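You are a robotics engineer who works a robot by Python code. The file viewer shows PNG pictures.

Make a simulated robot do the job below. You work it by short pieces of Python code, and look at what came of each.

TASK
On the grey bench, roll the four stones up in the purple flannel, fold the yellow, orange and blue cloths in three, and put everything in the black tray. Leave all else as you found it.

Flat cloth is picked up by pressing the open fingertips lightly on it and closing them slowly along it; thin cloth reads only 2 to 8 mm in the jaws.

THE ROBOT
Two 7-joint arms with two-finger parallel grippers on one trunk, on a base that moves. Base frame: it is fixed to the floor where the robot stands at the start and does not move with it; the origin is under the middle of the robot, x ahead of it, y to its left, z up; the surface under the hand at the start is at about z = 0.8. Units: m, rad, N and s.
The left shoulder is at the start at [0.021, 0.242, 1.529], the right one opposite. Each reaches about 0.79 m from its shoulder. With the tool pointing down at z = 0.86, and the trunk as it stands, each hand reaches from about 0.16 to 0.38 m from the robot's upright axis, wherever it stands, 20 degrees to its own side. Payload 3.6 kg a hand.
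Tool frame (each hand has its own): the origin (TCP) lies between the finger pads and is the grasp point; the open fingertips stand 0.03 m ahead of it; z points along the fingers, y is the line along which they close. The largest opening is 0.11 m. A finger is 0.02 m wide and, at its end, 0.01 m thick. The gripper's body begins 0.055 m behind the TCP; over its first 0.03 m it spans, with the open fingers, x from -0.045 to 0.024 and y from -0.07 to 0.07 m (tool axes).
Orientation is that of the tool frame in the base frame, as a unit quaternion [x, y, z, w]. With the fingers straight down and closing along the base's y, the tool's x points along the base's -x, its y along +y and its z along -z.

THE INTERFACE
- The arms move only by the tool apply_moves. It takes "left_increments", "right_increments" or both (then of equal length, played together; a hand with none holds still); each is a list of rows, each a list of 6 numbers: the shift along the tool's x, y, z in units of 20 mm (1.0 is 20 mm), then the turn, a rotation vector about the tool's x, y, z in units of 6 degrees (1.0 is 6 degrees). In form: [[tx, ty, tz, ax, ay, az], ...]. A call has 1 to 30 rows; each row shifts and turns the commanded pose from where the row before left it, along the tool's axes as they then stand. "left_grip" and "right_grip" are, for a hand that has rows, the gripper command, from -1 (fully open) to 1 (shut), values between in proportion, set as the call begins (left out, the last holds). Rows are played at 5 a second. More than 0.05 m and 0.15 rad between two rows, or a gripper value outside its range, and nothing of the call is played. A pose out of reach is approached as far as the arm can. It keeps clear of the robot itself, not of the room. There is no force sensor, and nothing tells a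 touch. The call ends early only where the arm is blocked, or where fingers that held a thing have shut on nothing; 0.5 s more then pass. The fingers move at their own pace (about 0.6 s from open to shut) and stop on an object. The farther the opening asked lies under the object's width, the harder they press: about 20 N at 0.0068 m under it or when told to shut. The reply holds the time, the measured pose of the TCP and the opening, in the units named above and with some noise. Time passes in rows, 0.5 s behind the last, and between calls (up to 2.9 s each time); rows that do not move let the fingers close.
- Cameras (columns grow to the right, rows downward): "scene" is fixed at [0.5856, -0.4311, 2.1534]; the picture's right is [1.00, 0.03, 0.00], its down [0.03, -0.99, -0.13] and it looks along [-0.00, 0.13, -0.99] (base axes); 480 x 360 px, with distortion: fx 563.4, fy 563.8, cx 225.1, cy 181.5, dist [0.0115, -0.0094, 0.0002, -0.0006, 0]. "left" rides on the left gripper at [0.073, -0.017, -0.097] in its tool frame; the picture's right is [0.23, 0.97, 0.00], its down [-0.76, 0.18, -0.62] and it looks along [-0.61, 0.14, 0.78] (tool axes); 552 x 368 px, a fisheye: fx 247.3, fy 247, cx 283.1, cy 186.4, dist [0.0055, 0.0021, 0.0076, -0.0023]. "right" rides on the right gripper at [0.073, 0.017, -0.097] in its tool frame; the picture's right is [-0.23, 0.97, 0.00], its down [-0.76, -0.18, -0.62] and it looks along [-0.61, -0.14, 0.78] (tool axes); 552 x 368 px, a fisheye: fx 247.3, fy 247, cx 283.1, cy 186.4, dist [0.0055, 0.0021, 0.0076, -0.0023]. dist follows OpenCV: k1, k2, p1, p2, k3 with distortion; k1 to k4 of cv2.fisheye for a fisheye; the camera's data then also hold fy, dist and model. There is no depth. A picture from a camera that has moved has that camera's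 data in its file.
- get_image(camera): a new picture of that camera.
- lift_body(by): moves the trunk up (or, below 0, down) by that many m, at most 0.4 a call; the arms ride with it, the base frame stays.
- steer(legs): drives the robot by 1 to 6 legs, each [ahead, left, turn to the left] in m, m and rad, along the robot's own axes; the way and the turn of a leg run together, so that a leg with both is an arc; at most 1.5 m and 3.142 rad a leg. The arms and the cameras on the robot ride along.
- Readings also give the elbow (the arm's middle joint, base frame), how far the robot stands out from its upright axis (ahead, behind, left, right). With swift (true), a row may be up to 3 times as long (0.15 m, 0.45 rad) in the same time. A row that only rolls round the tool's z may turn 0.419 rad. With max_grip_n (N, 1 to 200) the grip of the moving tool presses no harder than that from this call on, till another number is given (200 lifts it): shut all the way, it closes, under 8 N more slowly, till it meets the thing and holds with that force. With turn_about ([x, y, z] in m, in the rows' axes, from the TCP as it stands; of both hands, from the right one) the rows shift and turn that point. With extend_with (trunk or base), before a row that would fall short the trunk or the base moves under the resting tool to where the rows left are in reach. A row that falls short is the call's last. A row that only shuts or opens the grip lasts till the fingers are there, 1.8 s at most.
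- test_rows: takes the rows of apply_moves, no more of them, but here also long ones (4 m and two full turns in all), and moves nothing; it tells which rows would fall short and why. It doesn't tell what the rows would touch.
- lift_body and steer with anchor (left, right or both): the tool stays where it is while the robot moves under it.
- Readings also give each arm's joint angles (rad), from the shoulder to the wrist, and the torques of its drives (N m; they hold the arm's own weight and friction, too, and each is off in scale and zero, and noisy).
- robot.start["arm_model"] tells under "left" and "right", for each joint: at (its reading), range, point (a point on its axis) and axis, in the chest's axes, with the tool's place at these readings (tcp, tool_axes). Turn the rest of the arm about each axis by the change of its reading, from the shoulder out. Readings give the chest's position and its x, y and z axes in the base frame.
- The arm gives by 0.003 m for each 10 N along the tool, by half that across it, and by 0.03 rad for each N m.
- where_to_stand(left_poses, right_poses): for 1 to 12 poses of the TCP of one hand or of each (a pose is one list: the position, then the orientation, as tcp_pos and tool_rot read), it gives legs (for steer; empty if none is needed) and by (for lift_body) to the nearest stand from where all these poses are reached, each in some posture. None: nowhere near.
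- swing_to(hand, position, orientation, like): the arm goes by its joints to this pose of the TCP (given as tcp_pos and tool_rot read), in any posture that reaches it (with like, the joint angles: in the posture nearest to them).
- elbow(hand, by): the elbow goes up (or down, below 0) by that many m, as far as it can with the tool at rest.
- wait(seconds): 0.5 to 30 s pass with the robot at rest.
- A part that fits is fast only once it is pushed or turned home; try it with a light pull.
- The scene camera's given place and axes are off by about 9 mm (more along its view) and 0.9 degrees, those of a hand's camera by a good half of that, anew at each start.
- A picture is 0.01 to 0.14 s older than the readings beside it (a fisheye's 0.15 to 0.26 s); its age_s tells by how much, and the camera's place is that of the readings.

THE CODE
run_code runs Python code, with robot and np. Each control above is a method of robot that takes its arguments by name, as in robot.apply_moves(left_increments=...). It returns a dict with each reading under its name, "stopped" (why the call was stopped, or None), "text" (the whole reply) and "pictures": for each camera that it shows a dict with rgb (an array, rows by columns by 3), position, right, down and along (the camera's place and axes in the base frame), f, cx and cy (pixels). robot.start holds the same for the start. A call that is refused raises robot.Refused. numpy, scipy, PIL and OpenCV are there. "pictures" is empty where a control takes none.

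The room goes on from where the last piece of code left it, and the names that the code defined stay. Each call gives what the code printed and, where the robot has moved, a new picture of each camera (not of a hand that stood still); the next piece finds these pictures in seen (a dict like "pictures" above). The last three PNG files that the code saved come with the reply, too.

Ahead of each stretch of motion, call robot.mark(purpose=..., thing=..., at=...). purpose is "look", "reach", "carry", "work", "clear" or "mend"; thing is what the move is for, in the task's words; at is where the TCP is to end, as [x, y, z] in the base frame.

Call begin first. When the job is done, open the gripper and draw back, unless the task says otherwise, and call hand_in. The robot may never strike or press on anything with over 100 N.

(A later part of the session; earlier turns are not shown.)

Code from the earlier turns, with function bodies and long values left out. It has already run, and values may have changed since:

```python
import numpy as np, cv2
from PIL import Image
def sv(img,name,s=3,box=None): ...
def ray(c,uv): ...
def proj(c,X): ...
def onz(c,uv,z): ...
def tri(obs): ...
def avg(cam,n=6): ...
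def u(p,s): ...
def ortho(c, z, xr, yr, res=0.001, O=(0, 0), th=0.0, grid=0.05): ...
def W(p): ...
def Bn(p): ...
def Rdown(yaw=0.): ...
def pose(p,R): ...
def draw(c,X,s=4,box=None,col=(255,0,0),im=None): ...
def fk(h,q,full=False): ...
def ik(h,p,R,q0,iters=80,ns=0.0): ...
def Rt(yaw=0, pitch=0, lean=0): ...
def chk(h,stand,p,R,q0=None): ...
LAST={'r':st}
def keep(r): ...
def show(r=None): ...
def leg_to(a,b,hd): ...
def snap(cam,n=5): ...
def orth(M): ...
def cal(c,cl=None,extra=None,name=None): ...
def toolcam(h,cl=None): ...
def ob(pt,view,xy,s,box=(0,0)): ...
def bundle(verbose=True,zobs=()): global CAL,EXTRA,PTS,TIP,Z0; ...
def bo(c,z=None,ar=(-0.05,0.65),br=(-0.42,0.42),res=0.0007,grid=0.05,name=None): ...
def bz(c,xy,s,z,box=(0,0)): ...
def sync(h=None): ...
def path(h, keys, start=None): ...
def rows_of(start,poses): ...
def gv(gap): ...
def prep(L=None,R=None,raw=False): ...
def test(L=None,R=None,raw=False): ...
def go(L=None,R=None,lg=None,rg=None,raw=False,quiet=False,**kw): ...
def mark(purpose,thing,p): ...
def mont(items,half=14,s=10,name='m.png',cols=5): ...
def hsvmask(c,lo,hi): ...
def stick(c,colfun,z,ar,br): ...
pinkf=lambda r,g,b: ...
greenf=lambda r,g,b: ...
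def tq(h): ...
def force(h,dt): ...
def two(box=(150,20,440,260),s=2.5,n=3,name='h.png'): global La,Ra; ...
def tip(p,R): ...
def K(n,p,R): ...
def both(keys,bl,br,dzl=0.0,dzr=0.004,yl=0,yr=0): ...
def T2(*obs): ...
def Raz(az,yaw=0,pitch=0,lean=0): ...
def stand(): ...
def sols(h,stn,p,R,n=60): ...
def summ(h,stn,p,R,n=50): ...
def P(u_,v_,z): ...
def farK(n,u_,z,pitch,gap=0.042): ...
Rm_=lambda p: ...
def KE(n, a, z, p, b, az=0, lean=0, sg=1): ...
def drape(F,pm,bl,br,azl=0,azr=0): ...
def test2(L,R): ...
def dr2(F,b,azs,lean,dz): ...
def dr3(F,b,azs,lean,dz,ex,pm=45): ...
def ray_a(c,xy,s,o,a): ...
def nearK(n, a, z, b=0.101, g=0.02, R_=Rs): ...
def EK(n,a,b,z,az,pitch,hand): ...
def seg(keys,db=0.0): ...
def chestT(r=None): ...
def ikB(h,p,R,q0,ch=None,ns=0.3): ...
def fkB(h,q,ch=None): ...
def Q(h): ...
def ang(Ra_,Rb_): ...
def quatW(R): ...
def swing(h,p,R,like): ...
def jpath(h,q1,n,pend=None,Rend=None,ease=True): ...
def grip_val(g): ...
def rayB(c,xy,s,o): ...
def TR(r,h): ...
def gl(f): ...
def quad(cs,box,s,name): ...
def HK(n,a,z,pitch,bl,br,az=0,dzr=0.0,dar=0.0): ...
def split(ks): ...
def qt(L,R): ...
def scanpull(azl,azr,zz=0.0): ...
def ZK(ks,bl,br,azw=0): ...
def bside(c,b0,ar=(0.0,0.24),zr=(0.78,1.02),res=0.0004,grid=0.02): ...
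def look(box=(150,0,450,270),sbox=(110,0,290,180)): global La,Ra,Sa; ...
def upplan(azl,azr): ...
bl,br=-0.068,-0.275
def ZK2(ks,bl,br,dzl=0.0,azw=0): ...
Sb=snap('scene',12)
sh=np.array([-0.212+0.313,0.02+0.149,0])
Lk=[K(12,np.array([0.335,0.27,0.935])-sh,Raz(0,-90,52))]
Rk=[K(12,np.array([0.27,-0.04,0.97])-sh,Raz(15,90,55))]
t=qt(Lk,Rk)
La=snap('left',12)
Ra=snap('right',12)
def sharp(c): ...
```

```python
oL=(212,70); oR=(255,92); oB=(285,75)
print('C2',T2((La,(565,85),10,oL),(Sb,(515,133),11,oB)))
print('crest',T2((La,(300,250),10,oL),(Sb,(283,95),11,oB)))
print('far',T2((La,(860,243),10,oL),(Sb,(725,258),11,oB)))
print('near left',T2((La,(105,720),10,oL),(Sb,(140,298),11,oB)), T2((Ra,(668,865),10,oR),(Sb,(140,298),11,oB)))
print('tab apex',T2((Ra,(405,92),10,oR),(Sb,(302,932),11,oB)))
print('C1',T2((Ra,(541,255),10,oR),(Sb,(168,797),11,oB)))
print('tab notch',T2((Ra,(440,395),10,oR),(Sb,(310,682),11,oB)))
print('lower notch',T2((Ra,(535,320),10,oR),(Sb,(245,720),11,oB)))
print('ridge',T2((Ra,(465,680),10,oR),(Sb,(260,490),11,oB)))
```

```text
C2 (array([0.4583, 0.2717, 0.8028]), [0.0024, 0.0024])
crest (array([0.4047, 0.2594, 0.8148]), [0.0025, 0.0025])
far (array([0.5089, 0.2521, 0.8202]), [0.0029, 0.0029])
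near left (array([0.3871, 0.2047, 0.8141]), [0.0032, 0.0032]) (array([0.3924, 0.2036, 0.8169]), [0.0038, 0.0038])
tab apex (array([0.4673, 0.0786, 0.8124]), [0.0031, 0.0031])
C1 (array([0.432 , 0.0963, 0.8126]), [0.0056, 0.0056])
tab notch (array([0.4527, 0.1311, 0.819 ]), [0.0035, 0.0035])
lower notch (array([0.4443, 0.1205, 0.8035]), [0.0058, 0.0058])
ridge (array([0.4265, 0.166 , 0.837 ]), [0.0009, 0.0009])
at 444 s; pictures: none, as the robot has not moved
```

```python
mark('reach','blue cloth',np.array([0.44,0.255,0.87]))
keep(robot.lift_body(by=-0.16,anchor='both')); sync(); show(); print(chestT()[0])
for pt in [15,20,25,30]:
    R_=Raz(0,0,pt)
    Lk=[K(16,np.array([0.435,0.262,0.865]),R_),K(5,np.array([0.462,0.252,0.806]),R_)]
    print(pt,qt(Lk,None)[:200])
```

```text
left B [0.3112 0.2699 0.9537] z [ 0.788 -0.    -0.616] y [0.616 0.008 0.788] gap 0.04 q [0.69, 0.84, -0.52, 2.36, 0.98, -1.83, -0.12] elb [0.01 0.48 0.94]
right B [ 0.2471 -0.0468  0.9877] z [ 0.791  0.219 -0.571] y [-0.55  -0.151 -0.821] gap 0.0399 q [0.86, 0.31, -0.87, 2.48, 1.02, -2.41, 0.14] elb [ 0.09 -0.3   0.9 ]
t 446.7 base [-0.209  0.018] 0.4 chest z 1.1308 out [0.56, 0.31, 0.54, 0.39] stopped None
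[-0.1336  0.0153  1.1308]
15 every row is in reach
20 every row is in reach
25 every row is in reach
30 every row is in reach
at 447 s; pictures: scene
```

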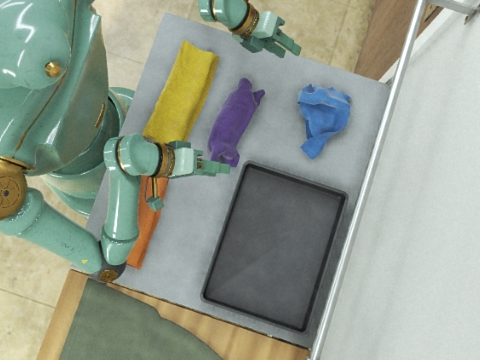

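```python
okp=None
for pt in [0,4,8,12,15]:
    R_=Raz(0,0,pt)
    Lk=[K(17,np.array([0.452,0.258,0.86]),R_),K(5,np.array([0.462,0.250,0.80]),R_)]
    t=qt(Lk,None); o=ikB('left',Lk[-1][1],R_,np.array([1.2,0.2,-1.0,0.8,1.6,-2.2,1.3])); print(pt,t[:160],np.round(o[0],2),o[1])
    if okp is None and 'every row' in t: okp=pt
print(okp)
```

```text
0 every row is in reach [ 1.41  0.23 -0.93  0.65  1.56 -1.93  0.91] 8.992270574801401e-06
4 every row is in reach [ 1.36  0.31 -0.94  0.83  1.54 -1.9   0.98] 9.037898364165896e-06
8 every row is in reach [ 1.31  0.37 -0.94  0.97  1.49 -1.86  1.02] 7.35118884284827e-06
12 every row is in reach [ 1.26  0.41 -0.93  1.09  1.44 -1.82  1.05] 5.943436563257422e-06
15 every row is in reach [ 1.23  0.44 -0.92  1.17  1.39 -1.78  1.06] 4.978167478801535e-06
0
at 447 s; pictures: scene
```

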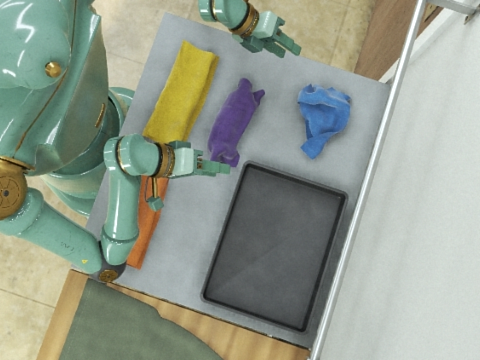

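```python
R_=Raz(0,15,0)
Lk=[K(18,np.array([0.456,0.258,0.855]),R_)]
Rk=[K(18,np.array([0.31,-0.05,0.99]),Raz(15,90,70))]
t=qt(Lk,Rk); print(t)
if 'every row' in t:
    mark('reach','blue cloth',Lk[-1][1])
    go(Lk,Rk,lg=0.032)
    La0=La; La=snap('left',10)
    sv(sharp(La),'l.png',5,(180,40,400,240))
```

```text
Traceback (most recent call last):
  File "code203", line 5, in <module>
    t=qt(Lk,Rk); print(t)
  File "code163", line 13, in qt
    return test(L,R)
  File "code11", line 42, in test
    ps,rows,n=prep(L,R,raw)
              ~~~~^^^^^^^^^
  File "code11", line 39, in prep
    raise ValueError('%s step too big %.3f %.3f'%(h,s,w))
ValueError: left step too big 0.012 0.150
at 447 s; pictures: none, as the robot has not moved
```

```python
R_=Raz(0,15,0)
Lk=[K(22,np.array([0.456,0.258,0.855]),R_)]
Rk=[K(22,np.array([0.33,-0.05,0.99]),Raz(15,90,70))]
t=qt(Lk,Rk); print(t)
if 'every row' in t:
    mark('reach','blue cloth',Lk[-1][1])
    go(Lk,Rk,lg=0.032)
    La0=La; La=snap('left',10)
    sv(sharp(La),'l.png',5,(180,40,400,240))
```

```text
every row is in reach
left at [0.4553 0.2583 0.8844] err mm [-0.7  0.3 -0.6] deg [-0.1  0.2 -0. ] gap 0.032
right at [ 0.3031 -0.0573  1.0001] err mm [ 0.3 -0.  -0.2] deg [0.  0.1 0.2] gap 0.0399
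left B [0.4553 0.2583 0.8844] z [-0.004 -0.001 -1.   ] y [-0.258  0.966 -0.   ] gap 0.032 q [1.31, 0.12, -0.29, 0.82, 1.25, -2.42, 1.32] elb [0.17 0.29 1.01]
right B [ 0.3031 -0.0573  1.0001] z [ 0.907  0.246 -0.343] y [-0.331 -0.089 -0.939] gap 0.0399 q [0.94, 0.51, -0.98, 2.38, 0.56, -1.81, -0.05] elb [ 0.09 -0.35  0.93]
t 451.6 base [-0.209  0.018] 0.4 chest z 1.1308 out [0.72, 0.31, 0.33, 0.44] stopped None
at 452 s; pictures: scene, right, left, l.png
```

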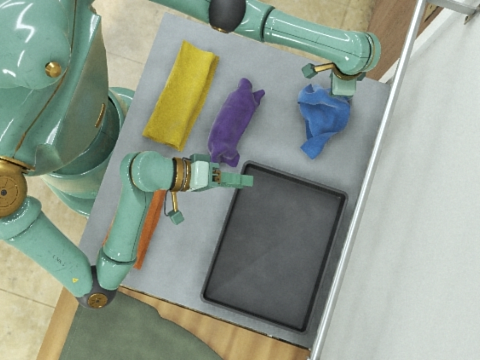

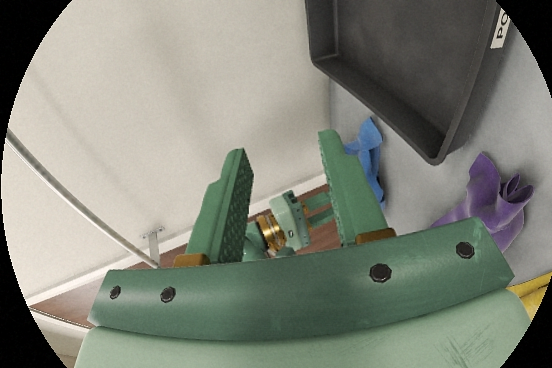

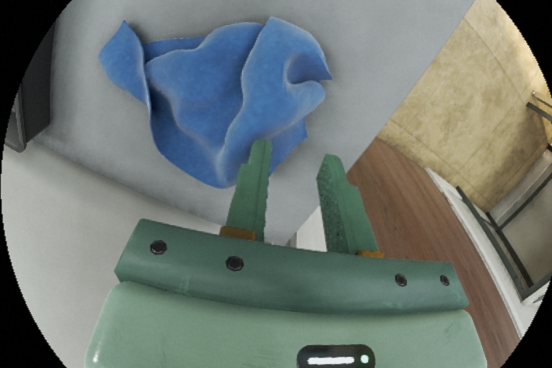

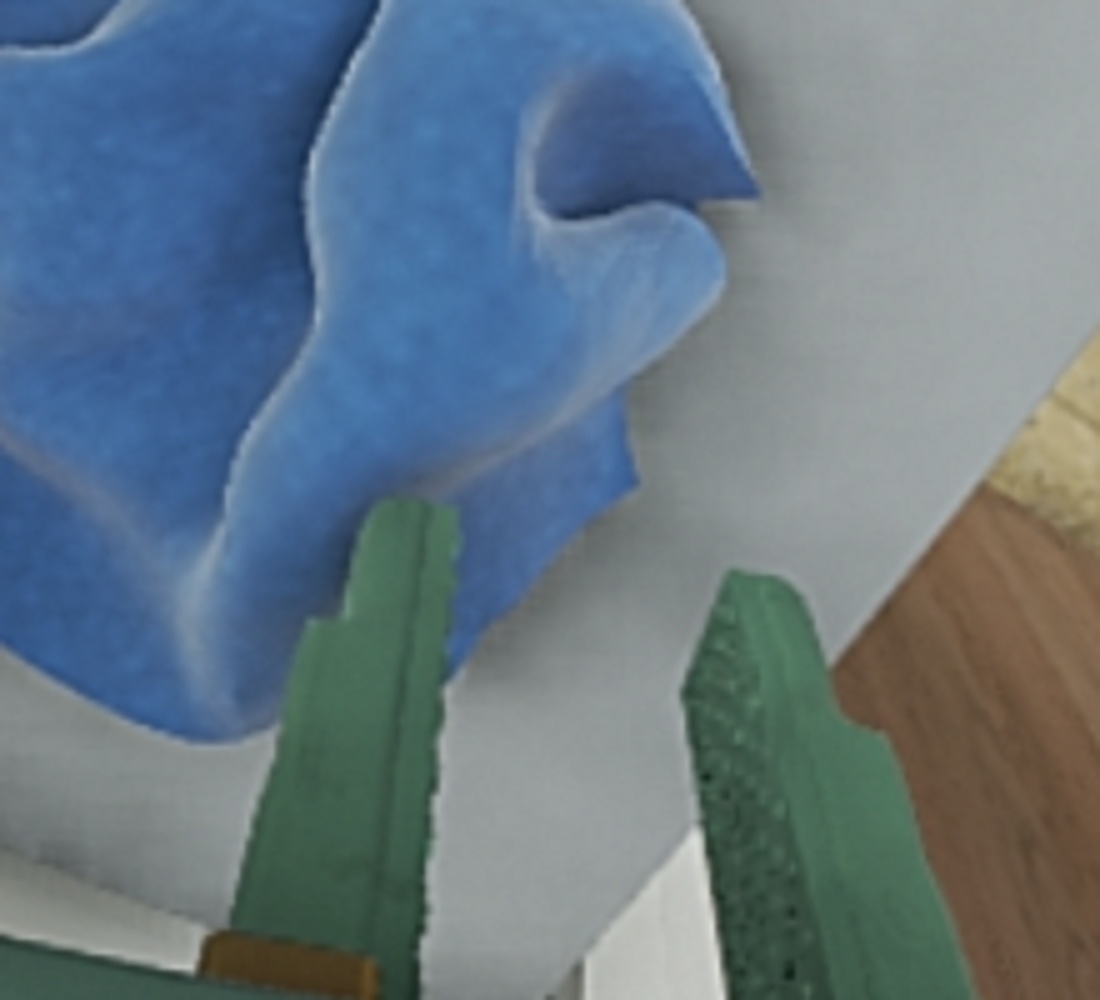

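```python
g=lambda c:np.clip((sharp(c)/255)**0.85*255,0,255)
sv(g(La),'l.png',5,(90,5,345,200))
o1=(180,40)
def t3(p0,p1,ps=None):
    obs=[(La0,p0,10,oL),(La,p1,5,o1)]
    if ps: obs.append((Sb,ps,11,oB))
    return T2(*obs)
print('C2',t3((565,85),(637,485)),t3((565,85),(637,485),(515,133)))
print('crest a',t3((300,250),(760,197)),t3((350,160),(760,197)),T2((La,(760,197),5,o1),(Sb,(283,95),11,oB)))
print('lobe',t3((460,210),(722,260)),t3((350,330),(670,205)))
```

```text
C2 (array([0.4561, 0.2714, 0.8042]), [0.0016, 0.0016]) (array([0.4579, 0.2721, 0.8032]), [0.0028, 0.001, 0.0022])
crest a (array([0.4045, 0.2592, 0.8146]), [0.0021, 0.0021]) (array([0.4081, 0.2645, 0.8116]), [0.0032, 0.0032]) (array([0.4058, 0.2603, 0.8177]), [0.0003, 0.0003])
lobe (array([0.4169, 0.2616, 0.8216]), [0.0026, 0.0026]) (array([0.4119, 0.2491, 0.8169]), [0.0016, 0.0016])
at 452 s; pictures: l.png
```

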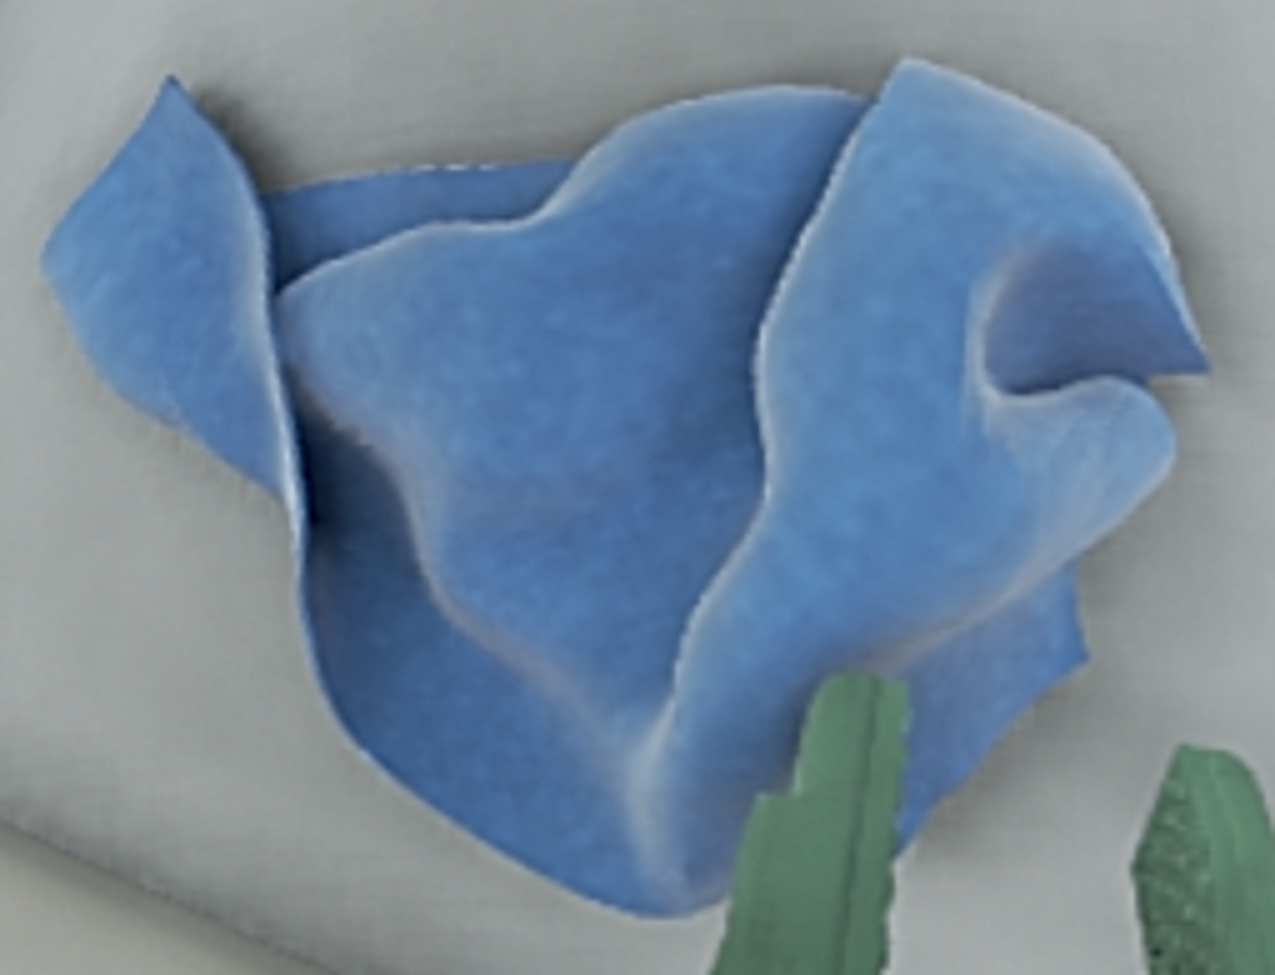

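```python
def rdir(c,xy,s,o):
    a=np.array(bz(c,[xy],s,0.80,o)).ravel(); b=np.array(bz(c,[xy],s,0.70,o)).ravel(); d=b-a; return d/np.linalg.norm(d)
def edge(*vs):
    ns=[]
    for c,p,q,s,o in vs:
        n=np.cross(rdir(c,p,s,o),rdir(c,q,s,o)); ns.append(n/np.linalg.norm(n))
    U,S,Vt=np.linalg.svd(np.array(ns)); d=Vt[-1]
    c,p,q,s,o=vs[0]
    if d@(rdir(c,q,s,o)-rdir(c,p,s,o)*(rdir(c,q,s,o)@rdir(c,p,s,o)))<0: d=-d
    return d,S
e1,S1=edge((La0,(565,85),(480,180),10,oL),(La,(637,485),(625,390),5,o1),(Sb,(515,133),(460,165),11,oB))
e2,S2=edge((La0,(565,85),(730,190),10,oL),(La,(637,485),(570,545),5,o1),(Sb,(515,133),(590,182),11,oB))
print('C2',np.round(e1,2),np.round(S1,2),np.round(e2,2),np.round(S2,2),np.degrees(np.arccos(e1@e2)))
e1,S1=edge((La,(760,197),(700,85),5,o1),(Sb,(283,95),(220,150),11,oB),(La0,(300,245),(200,350),10,oL))
e2,S2=edge((La,(760,197),(700,200),5,o1),(Sb,(283,95),(310,165),11,oB),(La0,(300,245),(335,325),10,oL))
print('sharp',np.round(e1,2),np.round(S1,2),np.round(e2,2),np.round(S2,2),np.degrees(np.arccos(e1@e2)))
o2=(90,5)
print('C1',T2((La,(172,75),5,o2),(Sb,(168,797),11,oB)),'apex',T2((La,(42,262),5,o2),(Sb,(302,932),11,oB)),'crest',T2((La,(905,60),5,o2),(Sb,(140,298),11,oB)))
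e1,S1=edge((La,(172,75),(110,170),5,o2),(Sb,(168,797),(250,880),11,oB))
e2,S2=edge((La,(172,75),(235,150),5,o2),(Sb,(168,797),(235,730),11,oB))
print('C1',np.round(e1,2),np.round(S1,2),np.round(e2,2),np.round(S2,2),np.degrees(np.arccos(e1@e2)))
```

```text
C2 [-0.73 -0.69 -0.01] [1.56 0.73 0.14] [ 0.79 -0.41  0.46] [1.72 0.23 0.  ] 107.27862205731779
sharp [-0.51 -0.81 -0.28] [1.57 0.72 0.01] [ 0.58 -0.82  0.04] [1.72 0.2  0.04] 69.00204497715927
C1 (array([0.4285, 0.1019, 0.808 ]), [0.0006, 0.0006]) apex (array([0.4659, 0.0827, 0.8051]), [0.0007, 0.0007]) crest (array([0.3887, 0.205 , 0.8203]), [0.0005, 0.0005])
C1 [ 0.89 -0.44 -0.14] [1.32 0.5 ] [0.45 0.89 0.03] [1.37 0.35] 89.34399814267263
at 452 s; pictures: none, as the robot has not moved
```

```python
C1=np.array([0.4285,0.102,0.0]); bis=np.array([0.95,0.32,0]); bis/=np.linalg.norm(bis)
azb=np.degrees(np.arctan2(bis[1],bis[0])); print(azb)
Rp=Raz(azb,-90,6); print(np.round(Rp,2))
cen=C1+bis*0.014
Lk=[K(17,cen+[0,0,0.845],Rp)]
print(qt(Lk+[K(4,cen+[0,0,0.80],Rp)],None))
mark('reach','blue cloth',Lk[-1][1])
go(Lk,None,lg=0.032)
La1=La; La=snap('left',10)
sv(g(La),'l.png',5,(180,20,400,220))
```

```text
18.615692007331038
[[-0.32  0.94  0.1 ]
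 [ 0.95  0.32  0.03]
 [-0.    0.1  -0.99]]
every row is in reach
left at [0.4383 0.1056 0.8739] err mm [-0.5  0.1 -0.9] deg [ 0.1  0.1 -0.2] gap 0.032
left B [0.4383 0.1056 0.8739] z [ 0.097  0.035 -0.995] y [0.944 0.314 0.103] gap 0.032 q [1.27, -0.05, -0.58, 0.94, 1.26, -2.3, 0.08] elb [0.17 0.23 1.  ]
right B [ 0.3031 -0.0576  1.0001] z [ 0.907  0.246 -0.343] y [-0.331 -0.089 -0.939] gap 0.0399 q [0.94, 0.51, -0.98, 2.38, 0.56, -1.81, -0.05] elb [ 0.09 -0.36  0.93]
t 455.5 base [-0.209  0.018] 0.4 chest z 1.1308 out [0.7, 0.31, 0.3, 0.44] stopped None
at 455 s; pictures: scene, left, l.png
```

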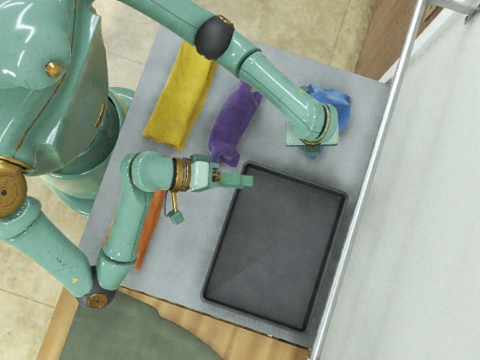

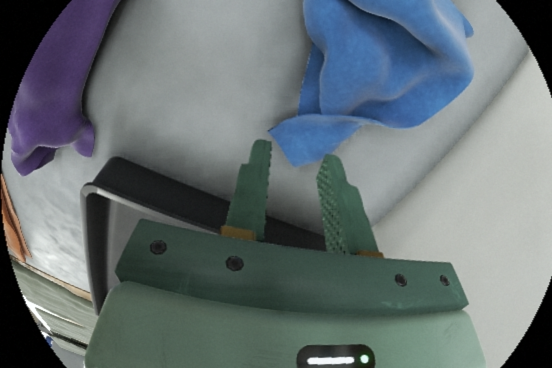

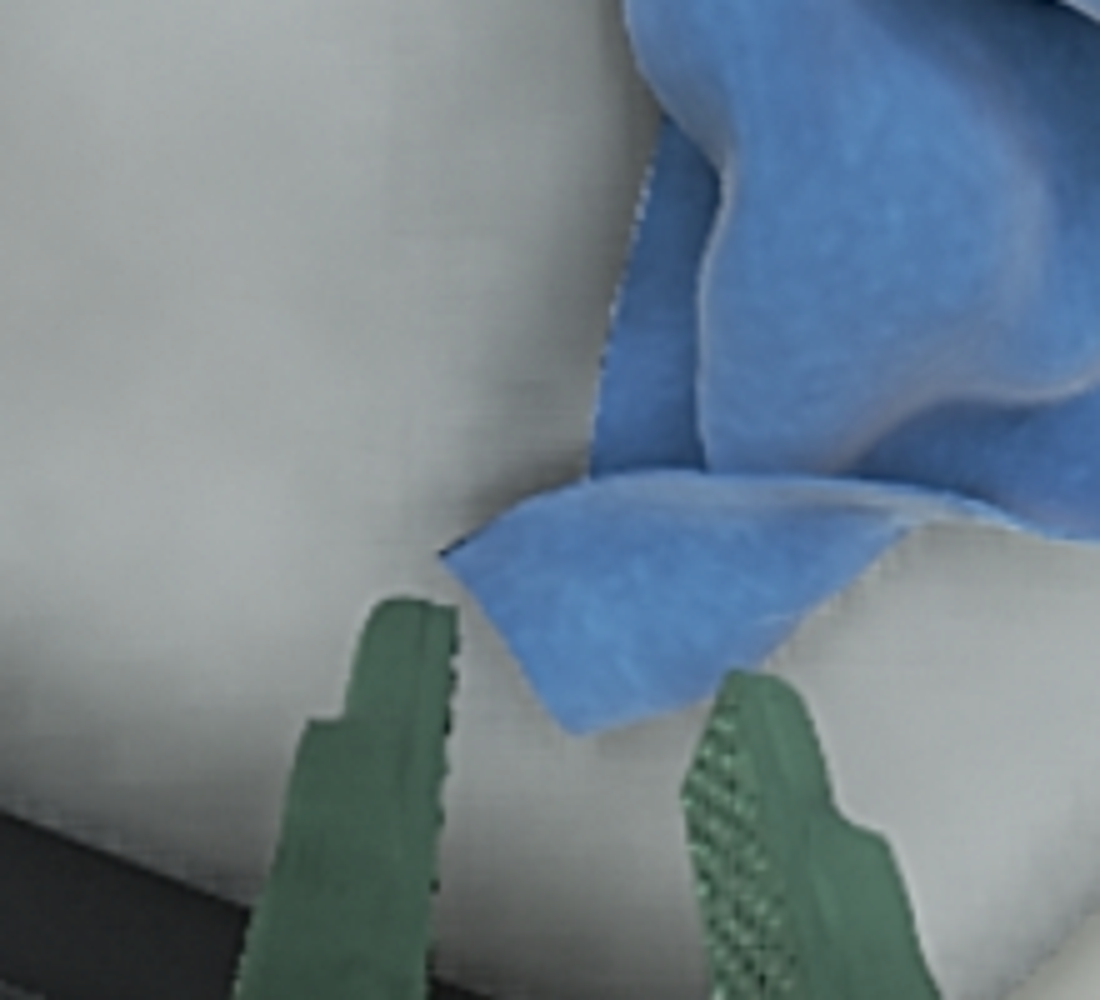

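```python
o3=(180,20)
print('C1',T2((La1,(172,75),5,o2),(La,(440,555),5,o3)),T2((La1,(172,75),5,o2),(La,(440,555),5,o3),(Sb,(168,797),11,oB)))
print('apex',T2((La1,(42,262),5,o2),(La,(575,737),5,o3)))
print('lower edge',np.round(bz(La,[(590,475),(612,300),(662,125)],5,0.802,o3),3).tolist())
for z in [0.81,0.82,0.83]: print('e2',z,np.round(bz(La,[(520,503),(590,479),(700,470),(900,490)],5,z,o3),3).tolist())
print('fold',np.round(bz(La,[(700,705),(800,620),(910,535)],5,0.805,o3),3).tolist())
pts=[cen+bis*s_+np.array([-bis[1],bis[0],0])*w_+[0,0,0.805] for s_ in [-0.026,-0.016,0.016,0.026] for w_ in [-0.01,0.01]]
im=cv2.resize(g(La)[20:220,180:400],None,fx=5,fy=5,interpolation=cv2.INTER_CUBIC).clip(0,255).astype(np.uint8)
cc=cal(La)
for p_ in pts:
    uv=np.asarray(proj(cc,W(p_))).ravel(); cv2.circle(im,(int((uv[0]-180+0.5)*5),int((uv[1]-20+0.5)*5)),4,(255,0,0),-1)
Image.fromarray(im).save('l.png')
```

```text
C1 (array([0.4294, 0.0962, 0.7986]), [0.0007, 0.0007]) (array([0.4277, 0.1013, 0.8081]), [0.0006, 0.002, 0.0016])
apex (array([0.4697, 0.0743, 0.7931]), [0.0008, 0.0008])
lower edge [[0.44, 0.12, 0.802], [0.428, 0.144, 0.802], [0.42, 0.169, 0.802]]
e2 0.81 [[0.431, 0.114, 0.81], [0.438, 0.122, 0.81], [0.451, 0.131, 0.81], [0.479, 0.145, 0.81]]
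e2 0.82 [[0.428, 0.117, 0.82], [0.434, 0.125, 0.82], [0.446, 0.133, 0.82], [0.472, 0.146, 0.82]]
e2 0.83 [[0.425, 0.12, 0.83], [0.431, 0.127, 0.83], [0.442, 0.136, 0.83], [0.466, 0.148, 0.83]]
fold [[0.478, 0.096, 0.805], [0.482, 0.118, 0.805], [0.488, 0.139, 0.805]]
at 455 s; pictures: l.png
```

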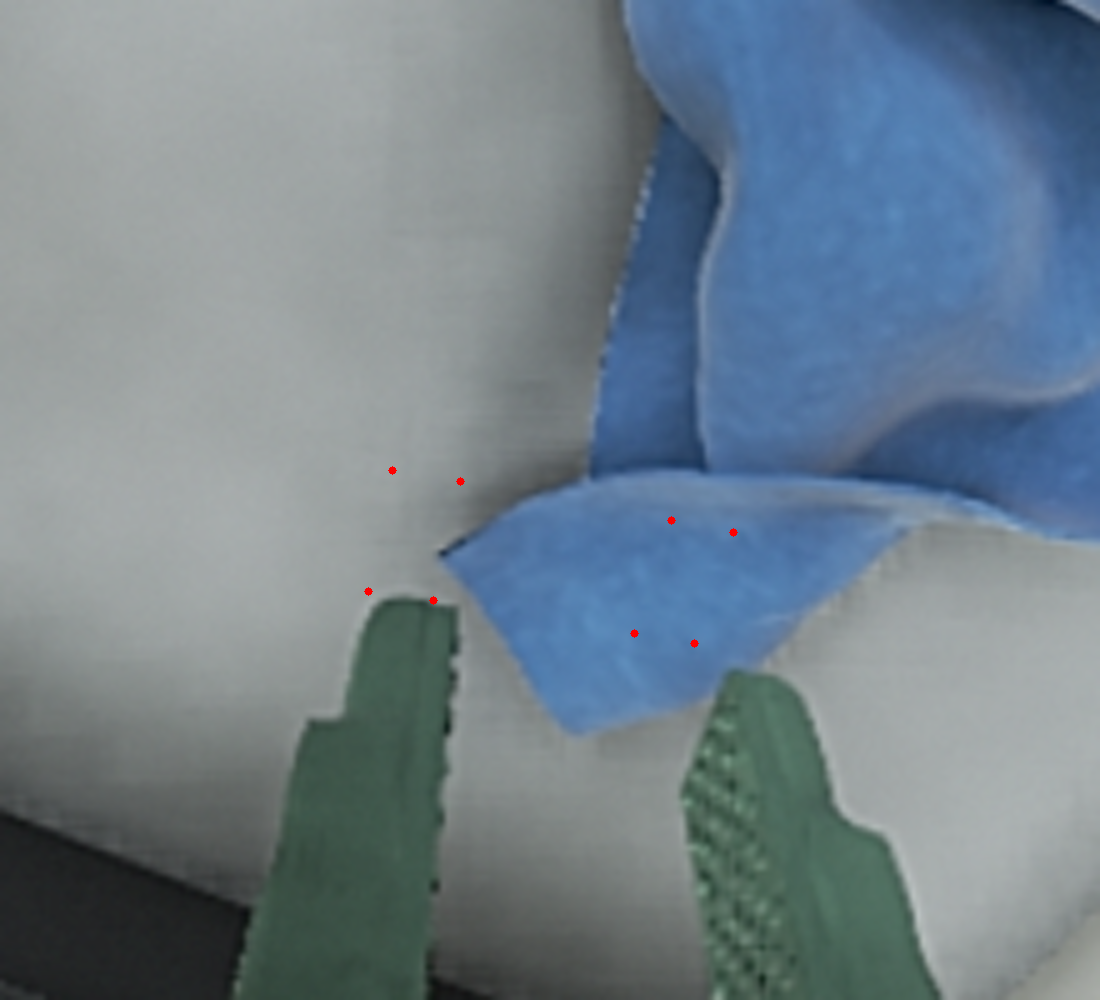

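```python
C1=np.array([0.428,0.0995,0.0]); cen=C1+bis*0.021
mark('reach','blue cloth',tip(cen+[0,0,0.801],Rp))
go([K(4,cen+[0,0,0.812],Rp),K(3,cen+[0,0,0.8015],Rp)],None)
La=snap('left',6); sv(g(La),'l.png',5,(180,40,400,220))
print(LAST['r']['left_joint torques'])
```

```text
left at [0.4445 0.1054 0.8323] err mm [-0.4  0.2  1. ] deg [ 0.1  0.1 -0.2] gap 0.0319
left B [0.4445 0.1054 0.8323] z [ 0.097  0.035 -0.995] y [0.944 0.314 0.103] gap 0.0319 q [1.26, -0.06, -0.64, 0.81, 1.15, -2.07, -0.06] elb [0.17 0.22 0.99]
right B [ 0.3027 -0.0576  1.0004] z [ 0.907  0.246 -0.343] y [-0.331 -0.089 -0.939] gap 0.0399 q [0.94, 0.51, -0.98, 2.37, 0.55, -1.81, -0.05] elb [ 0.09 -0.36  0.93]
t 457.1 base [-0.209  0.018] 0.4 chest z 1.1306 out [0.71, 0.31, 0.3, 0.44] stopped None
[17.93, -1.99, 2.34, 4.39, -0.05, 0.14, -0.04]
at 457 s; pictures: scene, left, l.png
```

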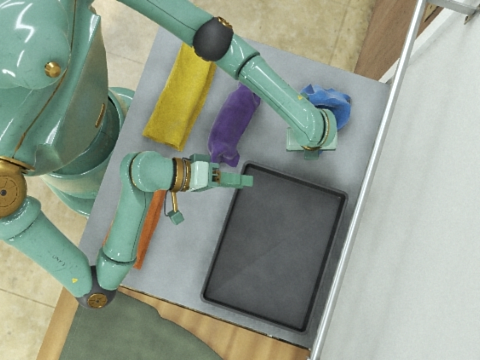

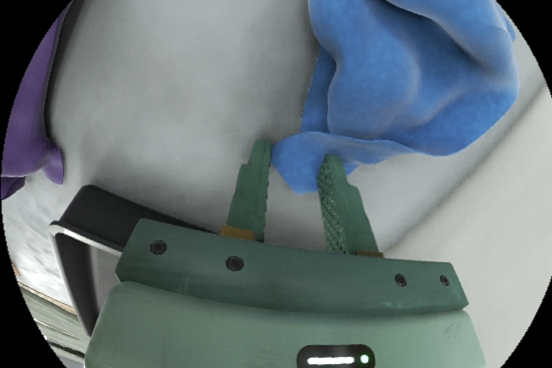

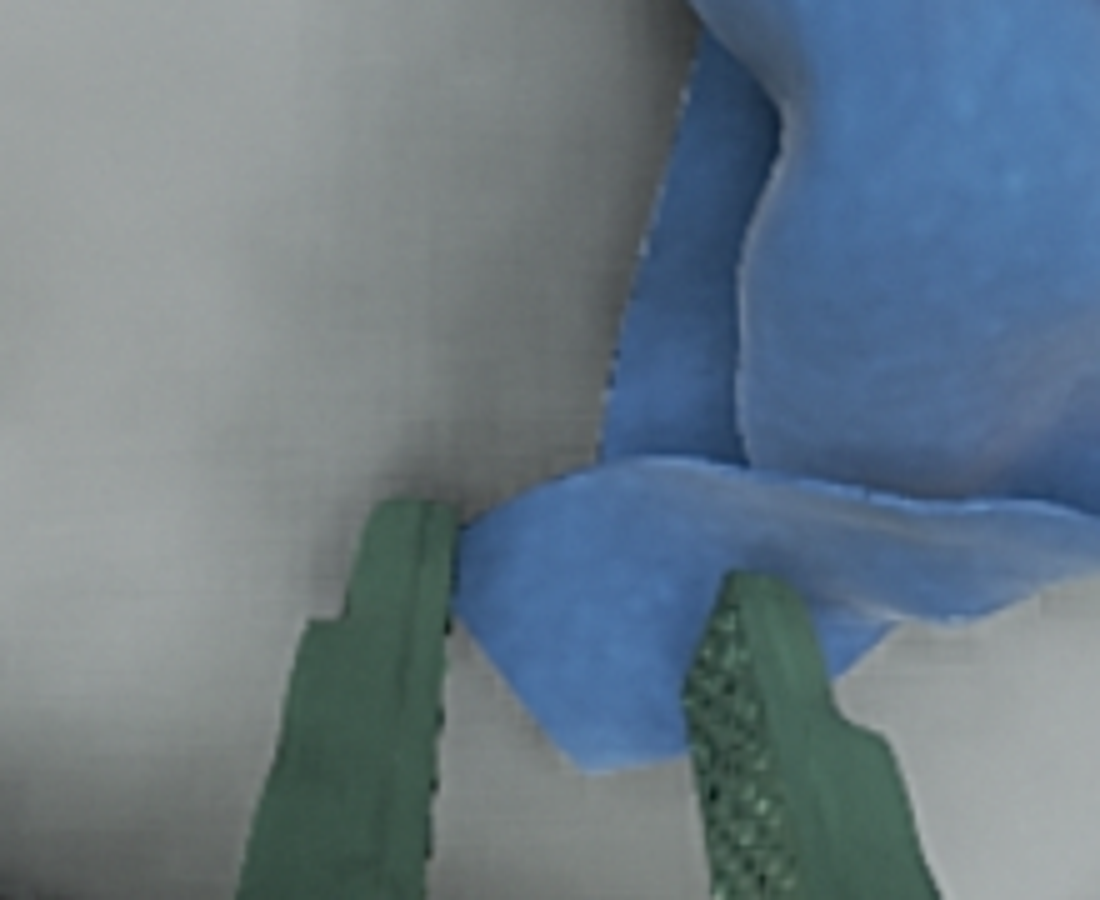

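```python
go([(1,None,None)],None,lg=0,max_grip_n=7.5,quiet=True)
go([K(3,cen+[0,0,0.812],Rp)],None,lg=0,max_grip_n=20)
La=snap('left',6); sv(g(La),'l.png',5,(180,40,400,220))
```

```text
left at [0.4444 0.1051 0.8313] err mm [-0.5 -0.1 -0. ] deg [ 0.2  0.1 -0. ] gap 0.0009
left at [0.4447 0.1052 0.841 ] err mm [-0.3  0.  -0.8] deg [ 0.2  0.1 -0. ] gap 0.0005
left B [0.4447 0.1052 0.841 ] z [ 0.098  0.037 -0.995] y [0.943 0.317 0.105] gap 0.0005 q [1.26, -0.06, -0.63, 0.83, 1.17, -2.11, -0.04] elb [0.17 0.22 1.  ]
right B [ 0.3032 -0.0575  1.0001] z [ 0.907  0.246 -0.343] y [-0.331 -0.089 -0.939] gap 0.0399 q [0.94, 0.51, -0.98, 2.38, 0.56, -1.81, -0.05] elb [ 0.09 -0.36  0.93]
t 463.1 base [-0.209  0.018] 0.4 chest z 1.1307 out [0.71, 0.31, 0.3, 0.44] stopped None
at 463 s; pictures: scene, left, l.png
```

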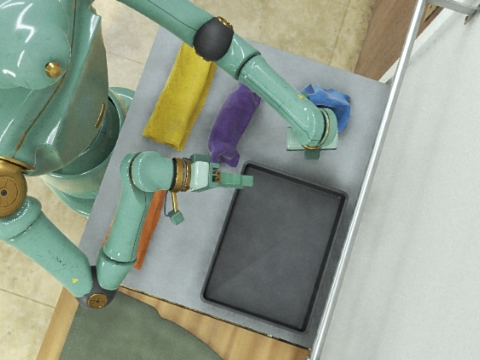

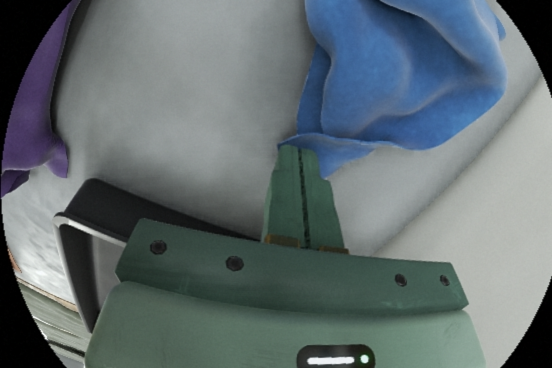

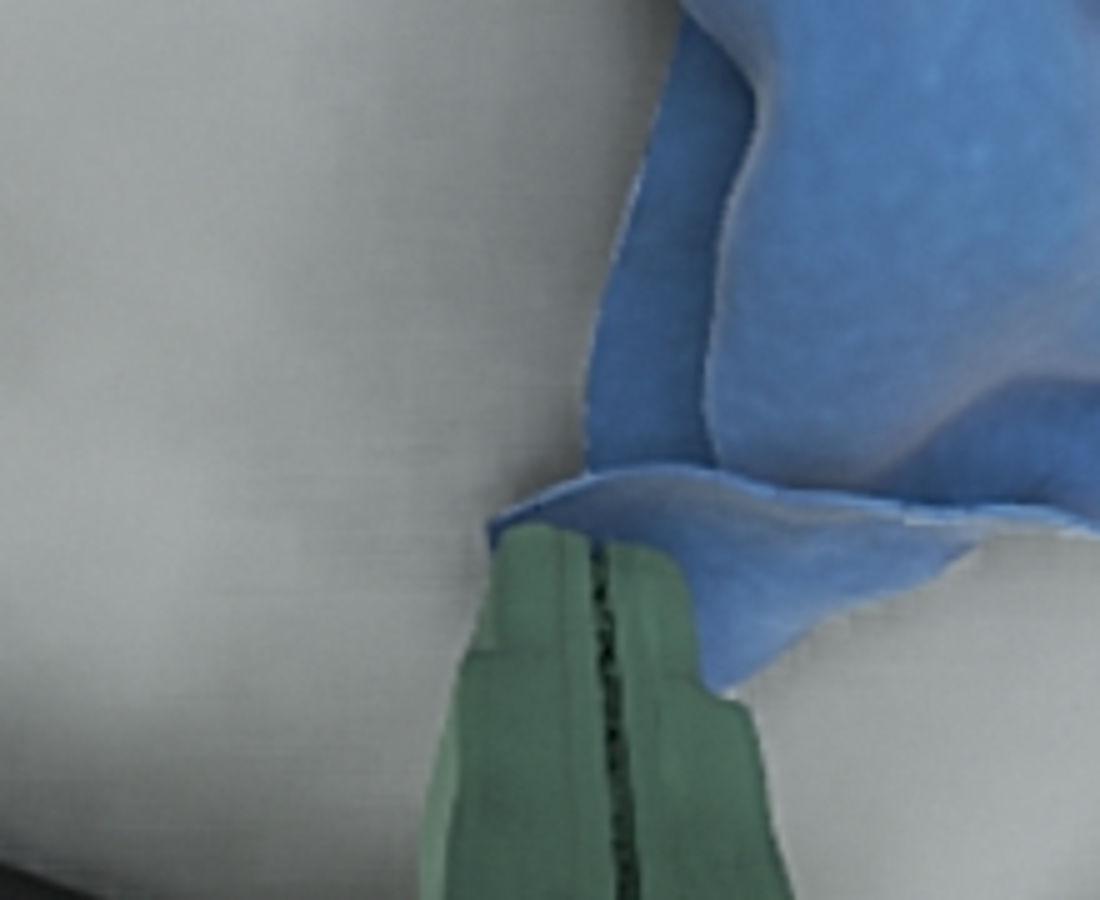

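```python
def curve3(c1,pts1,s1,o1_,c2,pts2,s2,o2_,zs=np.arange(0.80,0.86,0.001)):
    # for each point of view 1 find the height at which its ray meets the curve of view 2
    P2=np.array(pts2,float); t=np.linspace(0,len(P2)-1,200); P2i=np.stack([np.interp(t,np.arange(len(P2)),P2[:,k]) for k in (0,1)],1)
    out=[]
    for p in pts1:
        best=None
        for z in zs:
            X=np.array(bz(c1,[p],s1,z,o1_)).ravel()
            uv=(np.asarray(proj(cal(c2),W(X))).ravel()+0.5-np.array(o2_))*s2
            d=np.min(np.linalg.norm(P2i-uv,axis=1))
            if best is None or d<best[0]: best=(d,X)
        out.append(list(np.round(best[1],4))+[round(best[0],1)])
    return np.array(out)
rimS=[(168,797),(245,720),(310,682),(385,655),(450,632),(570,625),(640,585),(700,480)]
rim1=[(172,75),(205,112),(240,160),(262,220),(272,300),(288,420),(300,540),(315,670),(350,740)]
print(curve3(La1,rim1,5,o2,Sb,rimS,11,oB))
rimN=[(492,522),(540,495),(590,475),(680,467),(780,492),(910,518),(1050,510)]
print(curve3(La,rimN,5,(180,40),Sb,rimS,11,oB))
print(curve3(La,rimN,5,(180,40),La1,rim1,5,o2))
sv(g(La),'l.png',3,(200,0,552,220))
```

```text
[[0.4279 0.1019 0.808  5.2   ]
 [0.4323 0.1085 0.806  1.1   ]
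 [0.4371 0.1183 0.808  0.9   ]
 [0.4435 0.1271 0.812  1.4   ]
 [0.452  0.1358 0.819  1.9   ]
 [0.4664 0.1457 0.824  1.1   ]
 [0.4811 0.1543 0.829  2.3   ]
 [0.5007 0.1619 0.83   1.1   ]
 [0.5089 0.1709 0.832  0.7   ]]
[[0.4322 0.1089 0.81   1.4   ]
 [0.4352 0.1147 0.81   1.2   ]
 [0.4381 0.1206 0.812  1.8   ]
 [0.4447 0.128  0.816  0.9   ]
 [0.4516 0.134  0.825  0.7   ]
 [0.4618 0.141  0.832  1.6   ]
 [0.4746 0.1507 0.833  1.8   ]]
[[ 0.4203  0.1236  0.843   5.8   ]
 [ 0.4163  0.1344  0.859   3.    ]
 [ 0.4431  0.1162  0.8     3.6   ]
 [ 0.4524  0.123   0.8     1.8   ]
 [ 0.4662  0.1269  0.8    13.9   ]
 [ 0.4848  0.1334  0.8    20.6   ]
 [ 0.4942  0.1474  0.81    0.2   ]]
at 463 s; pictures: l.png
```

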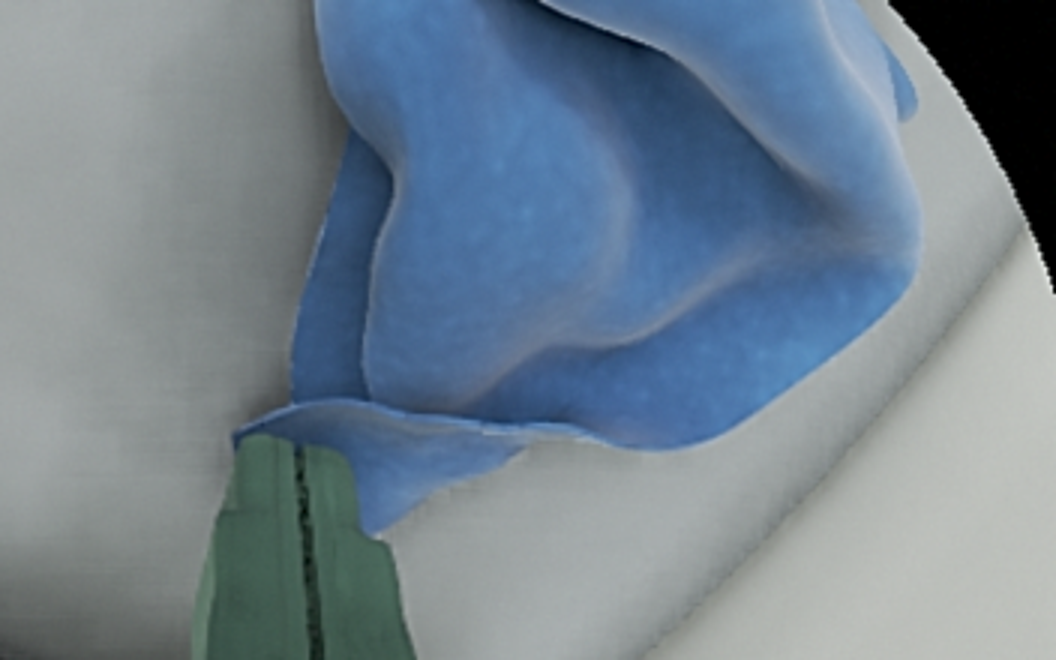

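```python
Rr=Raz(0,33,0); print(np.round(Rr,2))
rimP=np.array([0.457,0.138,0.0])
Lk=[K(3,cen+[0,0,0.838],Rp),K(18,rimP+[0,0,0.85],Rr)]
t=qt(Lk+[K(3,rimP+[0,0,0.81],Rr)],None); print(t)
if 'every row' in t:
    mark('mend','blue cloth',Lk[-1][1])
    go(Lk,None,lg=0.02,quiet=True)
    La2=La; La=snap('left',8); sv(g(La),'l.png',5,(180,20,400,220))
```

```text
[[-0.84 -0.54  0.  ]
 [-0.54  0.84  0.  ]
 [ 0.    0.   -1.  ]]
Traceback (most recent call last):
  File "code212", line 5, in <module>
    t=qt(Lk+[K(3,rimP+[0,0,0.81],Rr)],None); print(t)
  File "code163", line 13, in qt
    return test(L,R)
  File "code11", line 42, in test
    ps,rows,n=prep(L,R,raw)
              ~~~~^^^^^^^^^
  File "code11", line 39, in prep
    raise ValueError('%s step too big %.3f %.3f'%(h,s,w))
ValueError: left step too big 0.019 0.151
at 463 s; pictures: none, as the robot has not moved
```

```python
Lk=[K(3,cen+[0,0,0.838],Raz(azb,-82,5)),K(19,rimP+[0,0,0.85],Rr)]
t=qt(Lk+[K(3,rimP+[0,0,0.81],Rr)],None); print(t)
if 'every row' in t:
    mark('mend','blue cloth',Lk[-1][1])
    go(Lk,None,lg=0.02,quiet=True)
    La2=La; La=snap('left',8); sv(g(La),'l.png',5,(180,20,400,220))
```

```text
every row is in reach
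left at [0.4569 0.1376 0.8795] err mm [-0.1 -0.4 -0.5] deg [ 0.1  0.2 -0.1] gap 0.0205
at 468 s; pictures: scene, left, l.png
```

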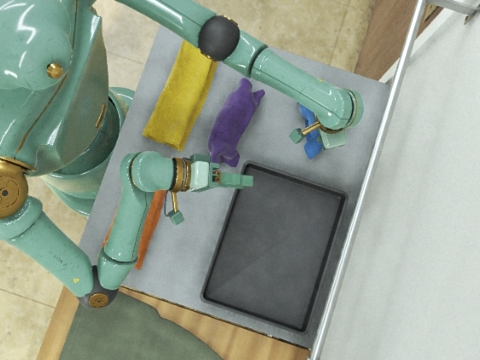

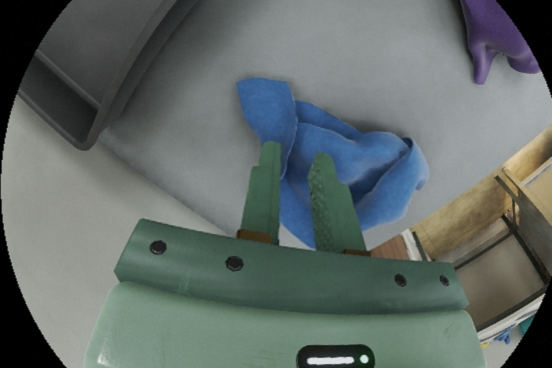

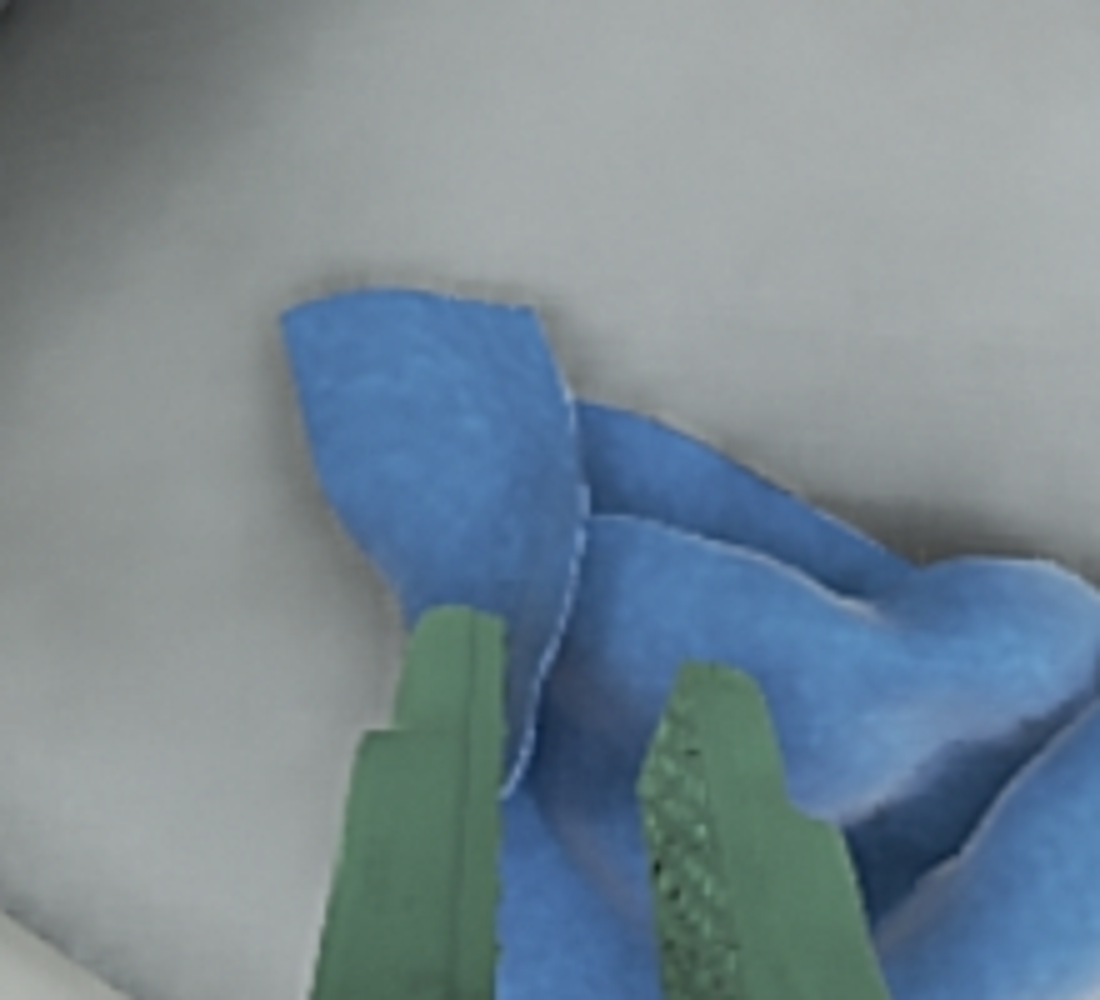

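```python
rimE=[(533,308),(555,360),(575,410),(586,480),(583,540),(570,610),(545,675),(530,745),(508,795)]
print(curve3(La2,rimN,5,(180,40),La,rimE,5,o3))
print('corner',T2((La2,(492,522),5,(180,40)),(La,(533,308),5,o3)))
lobeN=[(715,465),(706,380),(722,240),(757,110)]; lobeE=[(590,515),(640,518),(760,555),(868,612)]
print(curve3(La2,lobeN,5,(180,40),La,lobeE,5,o3))
def foot(c,T,R,gap,box,s,name):
    im=cv2.resize(g(c)[box[1]:box[3],box[0]:box[2]],None,fx=s,fy=s,interpolation=cv2.INTER_CUBIC).clip(0,255).astype(np.uint8); cc=cal(c)
    for sg in (-1,1):
        pts=[T+R[:,1]*sg*y+R[:,0]*x for x,y in [(-0.01,gap/2),(0.01,gap/2),(0.01,gap/2+0.01),(-0.01,gap/2+0.01)]]
        uv=np.array([np.asarray(proj(cc,W(p_))).ravel() for p_ in pts]); uv=((uv-np.array(box[:2])+0.5)*s).astype(np.int32)
        cv2.polylines(im,[uv],True,(255,0,0),1)
    Image.fromarray(im).save(name)
foot(La,rimP+[0,0,0.818],Rr,0.02,(180,20,400,220),5,'l.png')
```

```text
[[0.434  0.1066 0.805  2.2   ]
 [0.4368 0.1131 0.806  1.    ]
 [0.4389 0.1198 0.81   0.7   ]
 [0.4442 0.1283 0.817  1.5   ]
 [0.4516 0.134  0.825  0.4   ]
 [0.4632 0.1405 0.83   1.1   ]
 [0.4772 0.1503 0.83   2.3   ]]
corner (array([0.4341, 0.1068, 0.8054]), [0.0002, 0.0002])
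[[0.446  0.1314 0.82   0.3   ]
 [0.4355 0.1409 0.828  0.6   ]
 [0.4318 0.1523 0.819  6.6   ]
 [0.4333 0.1652 0.8    8.3   ]]
at 468 s; pictures: l.png
```

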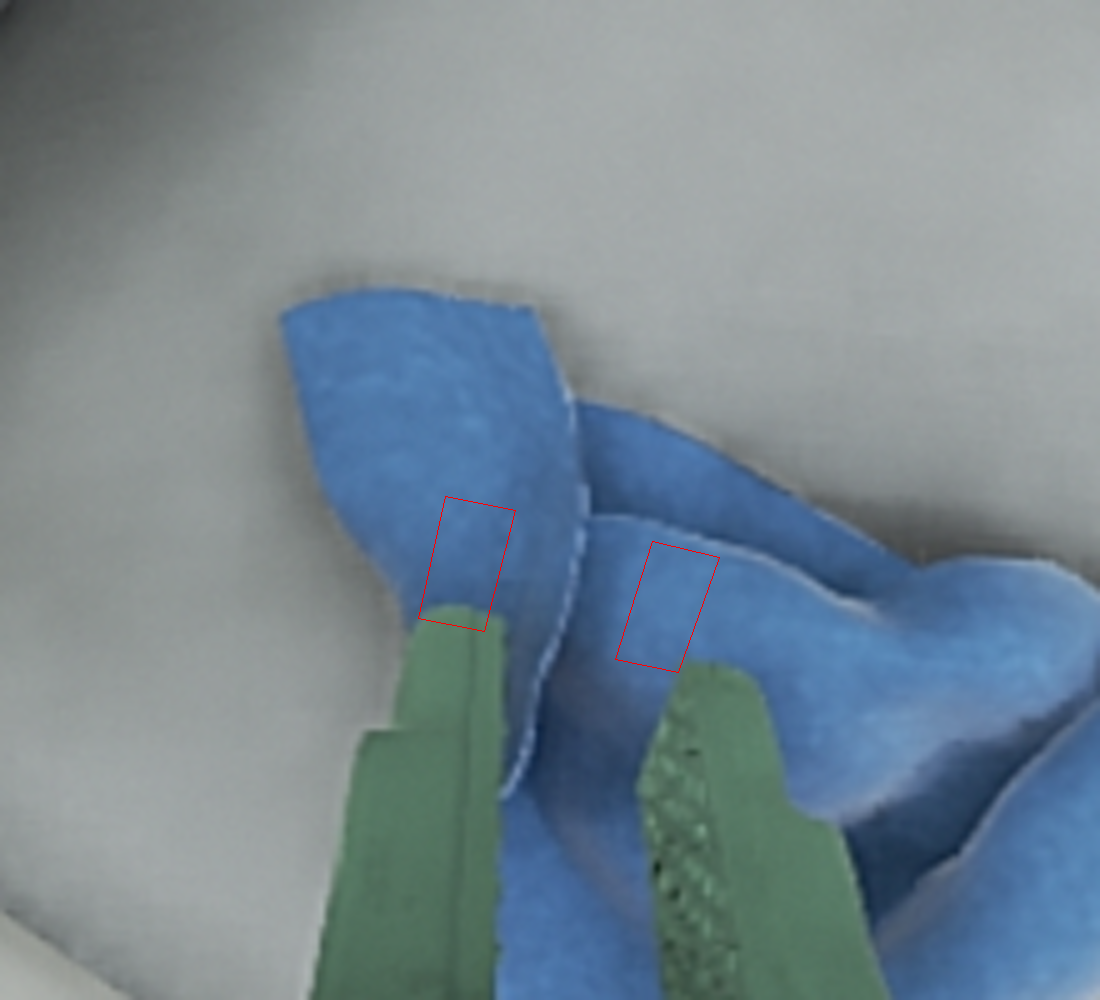

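```python
gp=np.array([0.463,0.1405,0.0])-Rr[:,1]*0.004
mark('reach','blue cloth',tip(gp+[0,0,0.817],Rr))
go([K(5,gp+[0,0,0.817],Rr)],None,quiet=True)
Lq=snap('left',4)
go([(1,None,None)],None,lg=0,max_grip_n=20)
La=snap('left',4); quad([Lq,La],(210,60,380,220),4,'h.png')
```

```text
left at [0.4648 0.1369 0.8463] err mm [-0.4 -0.3 -0.7] deg [ 0.2  0.2 -0.2] gap 0.0205
left at [0.4654 0.1372 0.8467] err mm [ 0.2  0.  -0.3] deg [ 0.2  0.2 -0.1] gap 0.002
left B [0.4654 0.1372 0.8467] z [-0.003  0.003 -1.   ] y [-0.543  0.84   0.004] gap 0.002 q [1.44, -0.13, -0.41, 0.42, 1.01, -2.0, 1.52] elb [0.18 0.21 1.05]
right B [ 0.3031 -0.0576  1.0001] z [ 0.907  0.246 -0.343] y [-0.331 -0.089 -0.939] gap 0.0399 q [0.95, 0.5, -0.97, 2.38, 0.56, -1.83, -0.05] elb [ 0.09 -0.35  0.93]
t 470.0 base [-0.209  0.018] 0.4 chest z 1.1279 out [0.73, 0.31, 0.3, 0.44] stopped None
at 470 s; pictures: scene, left, h.png
```

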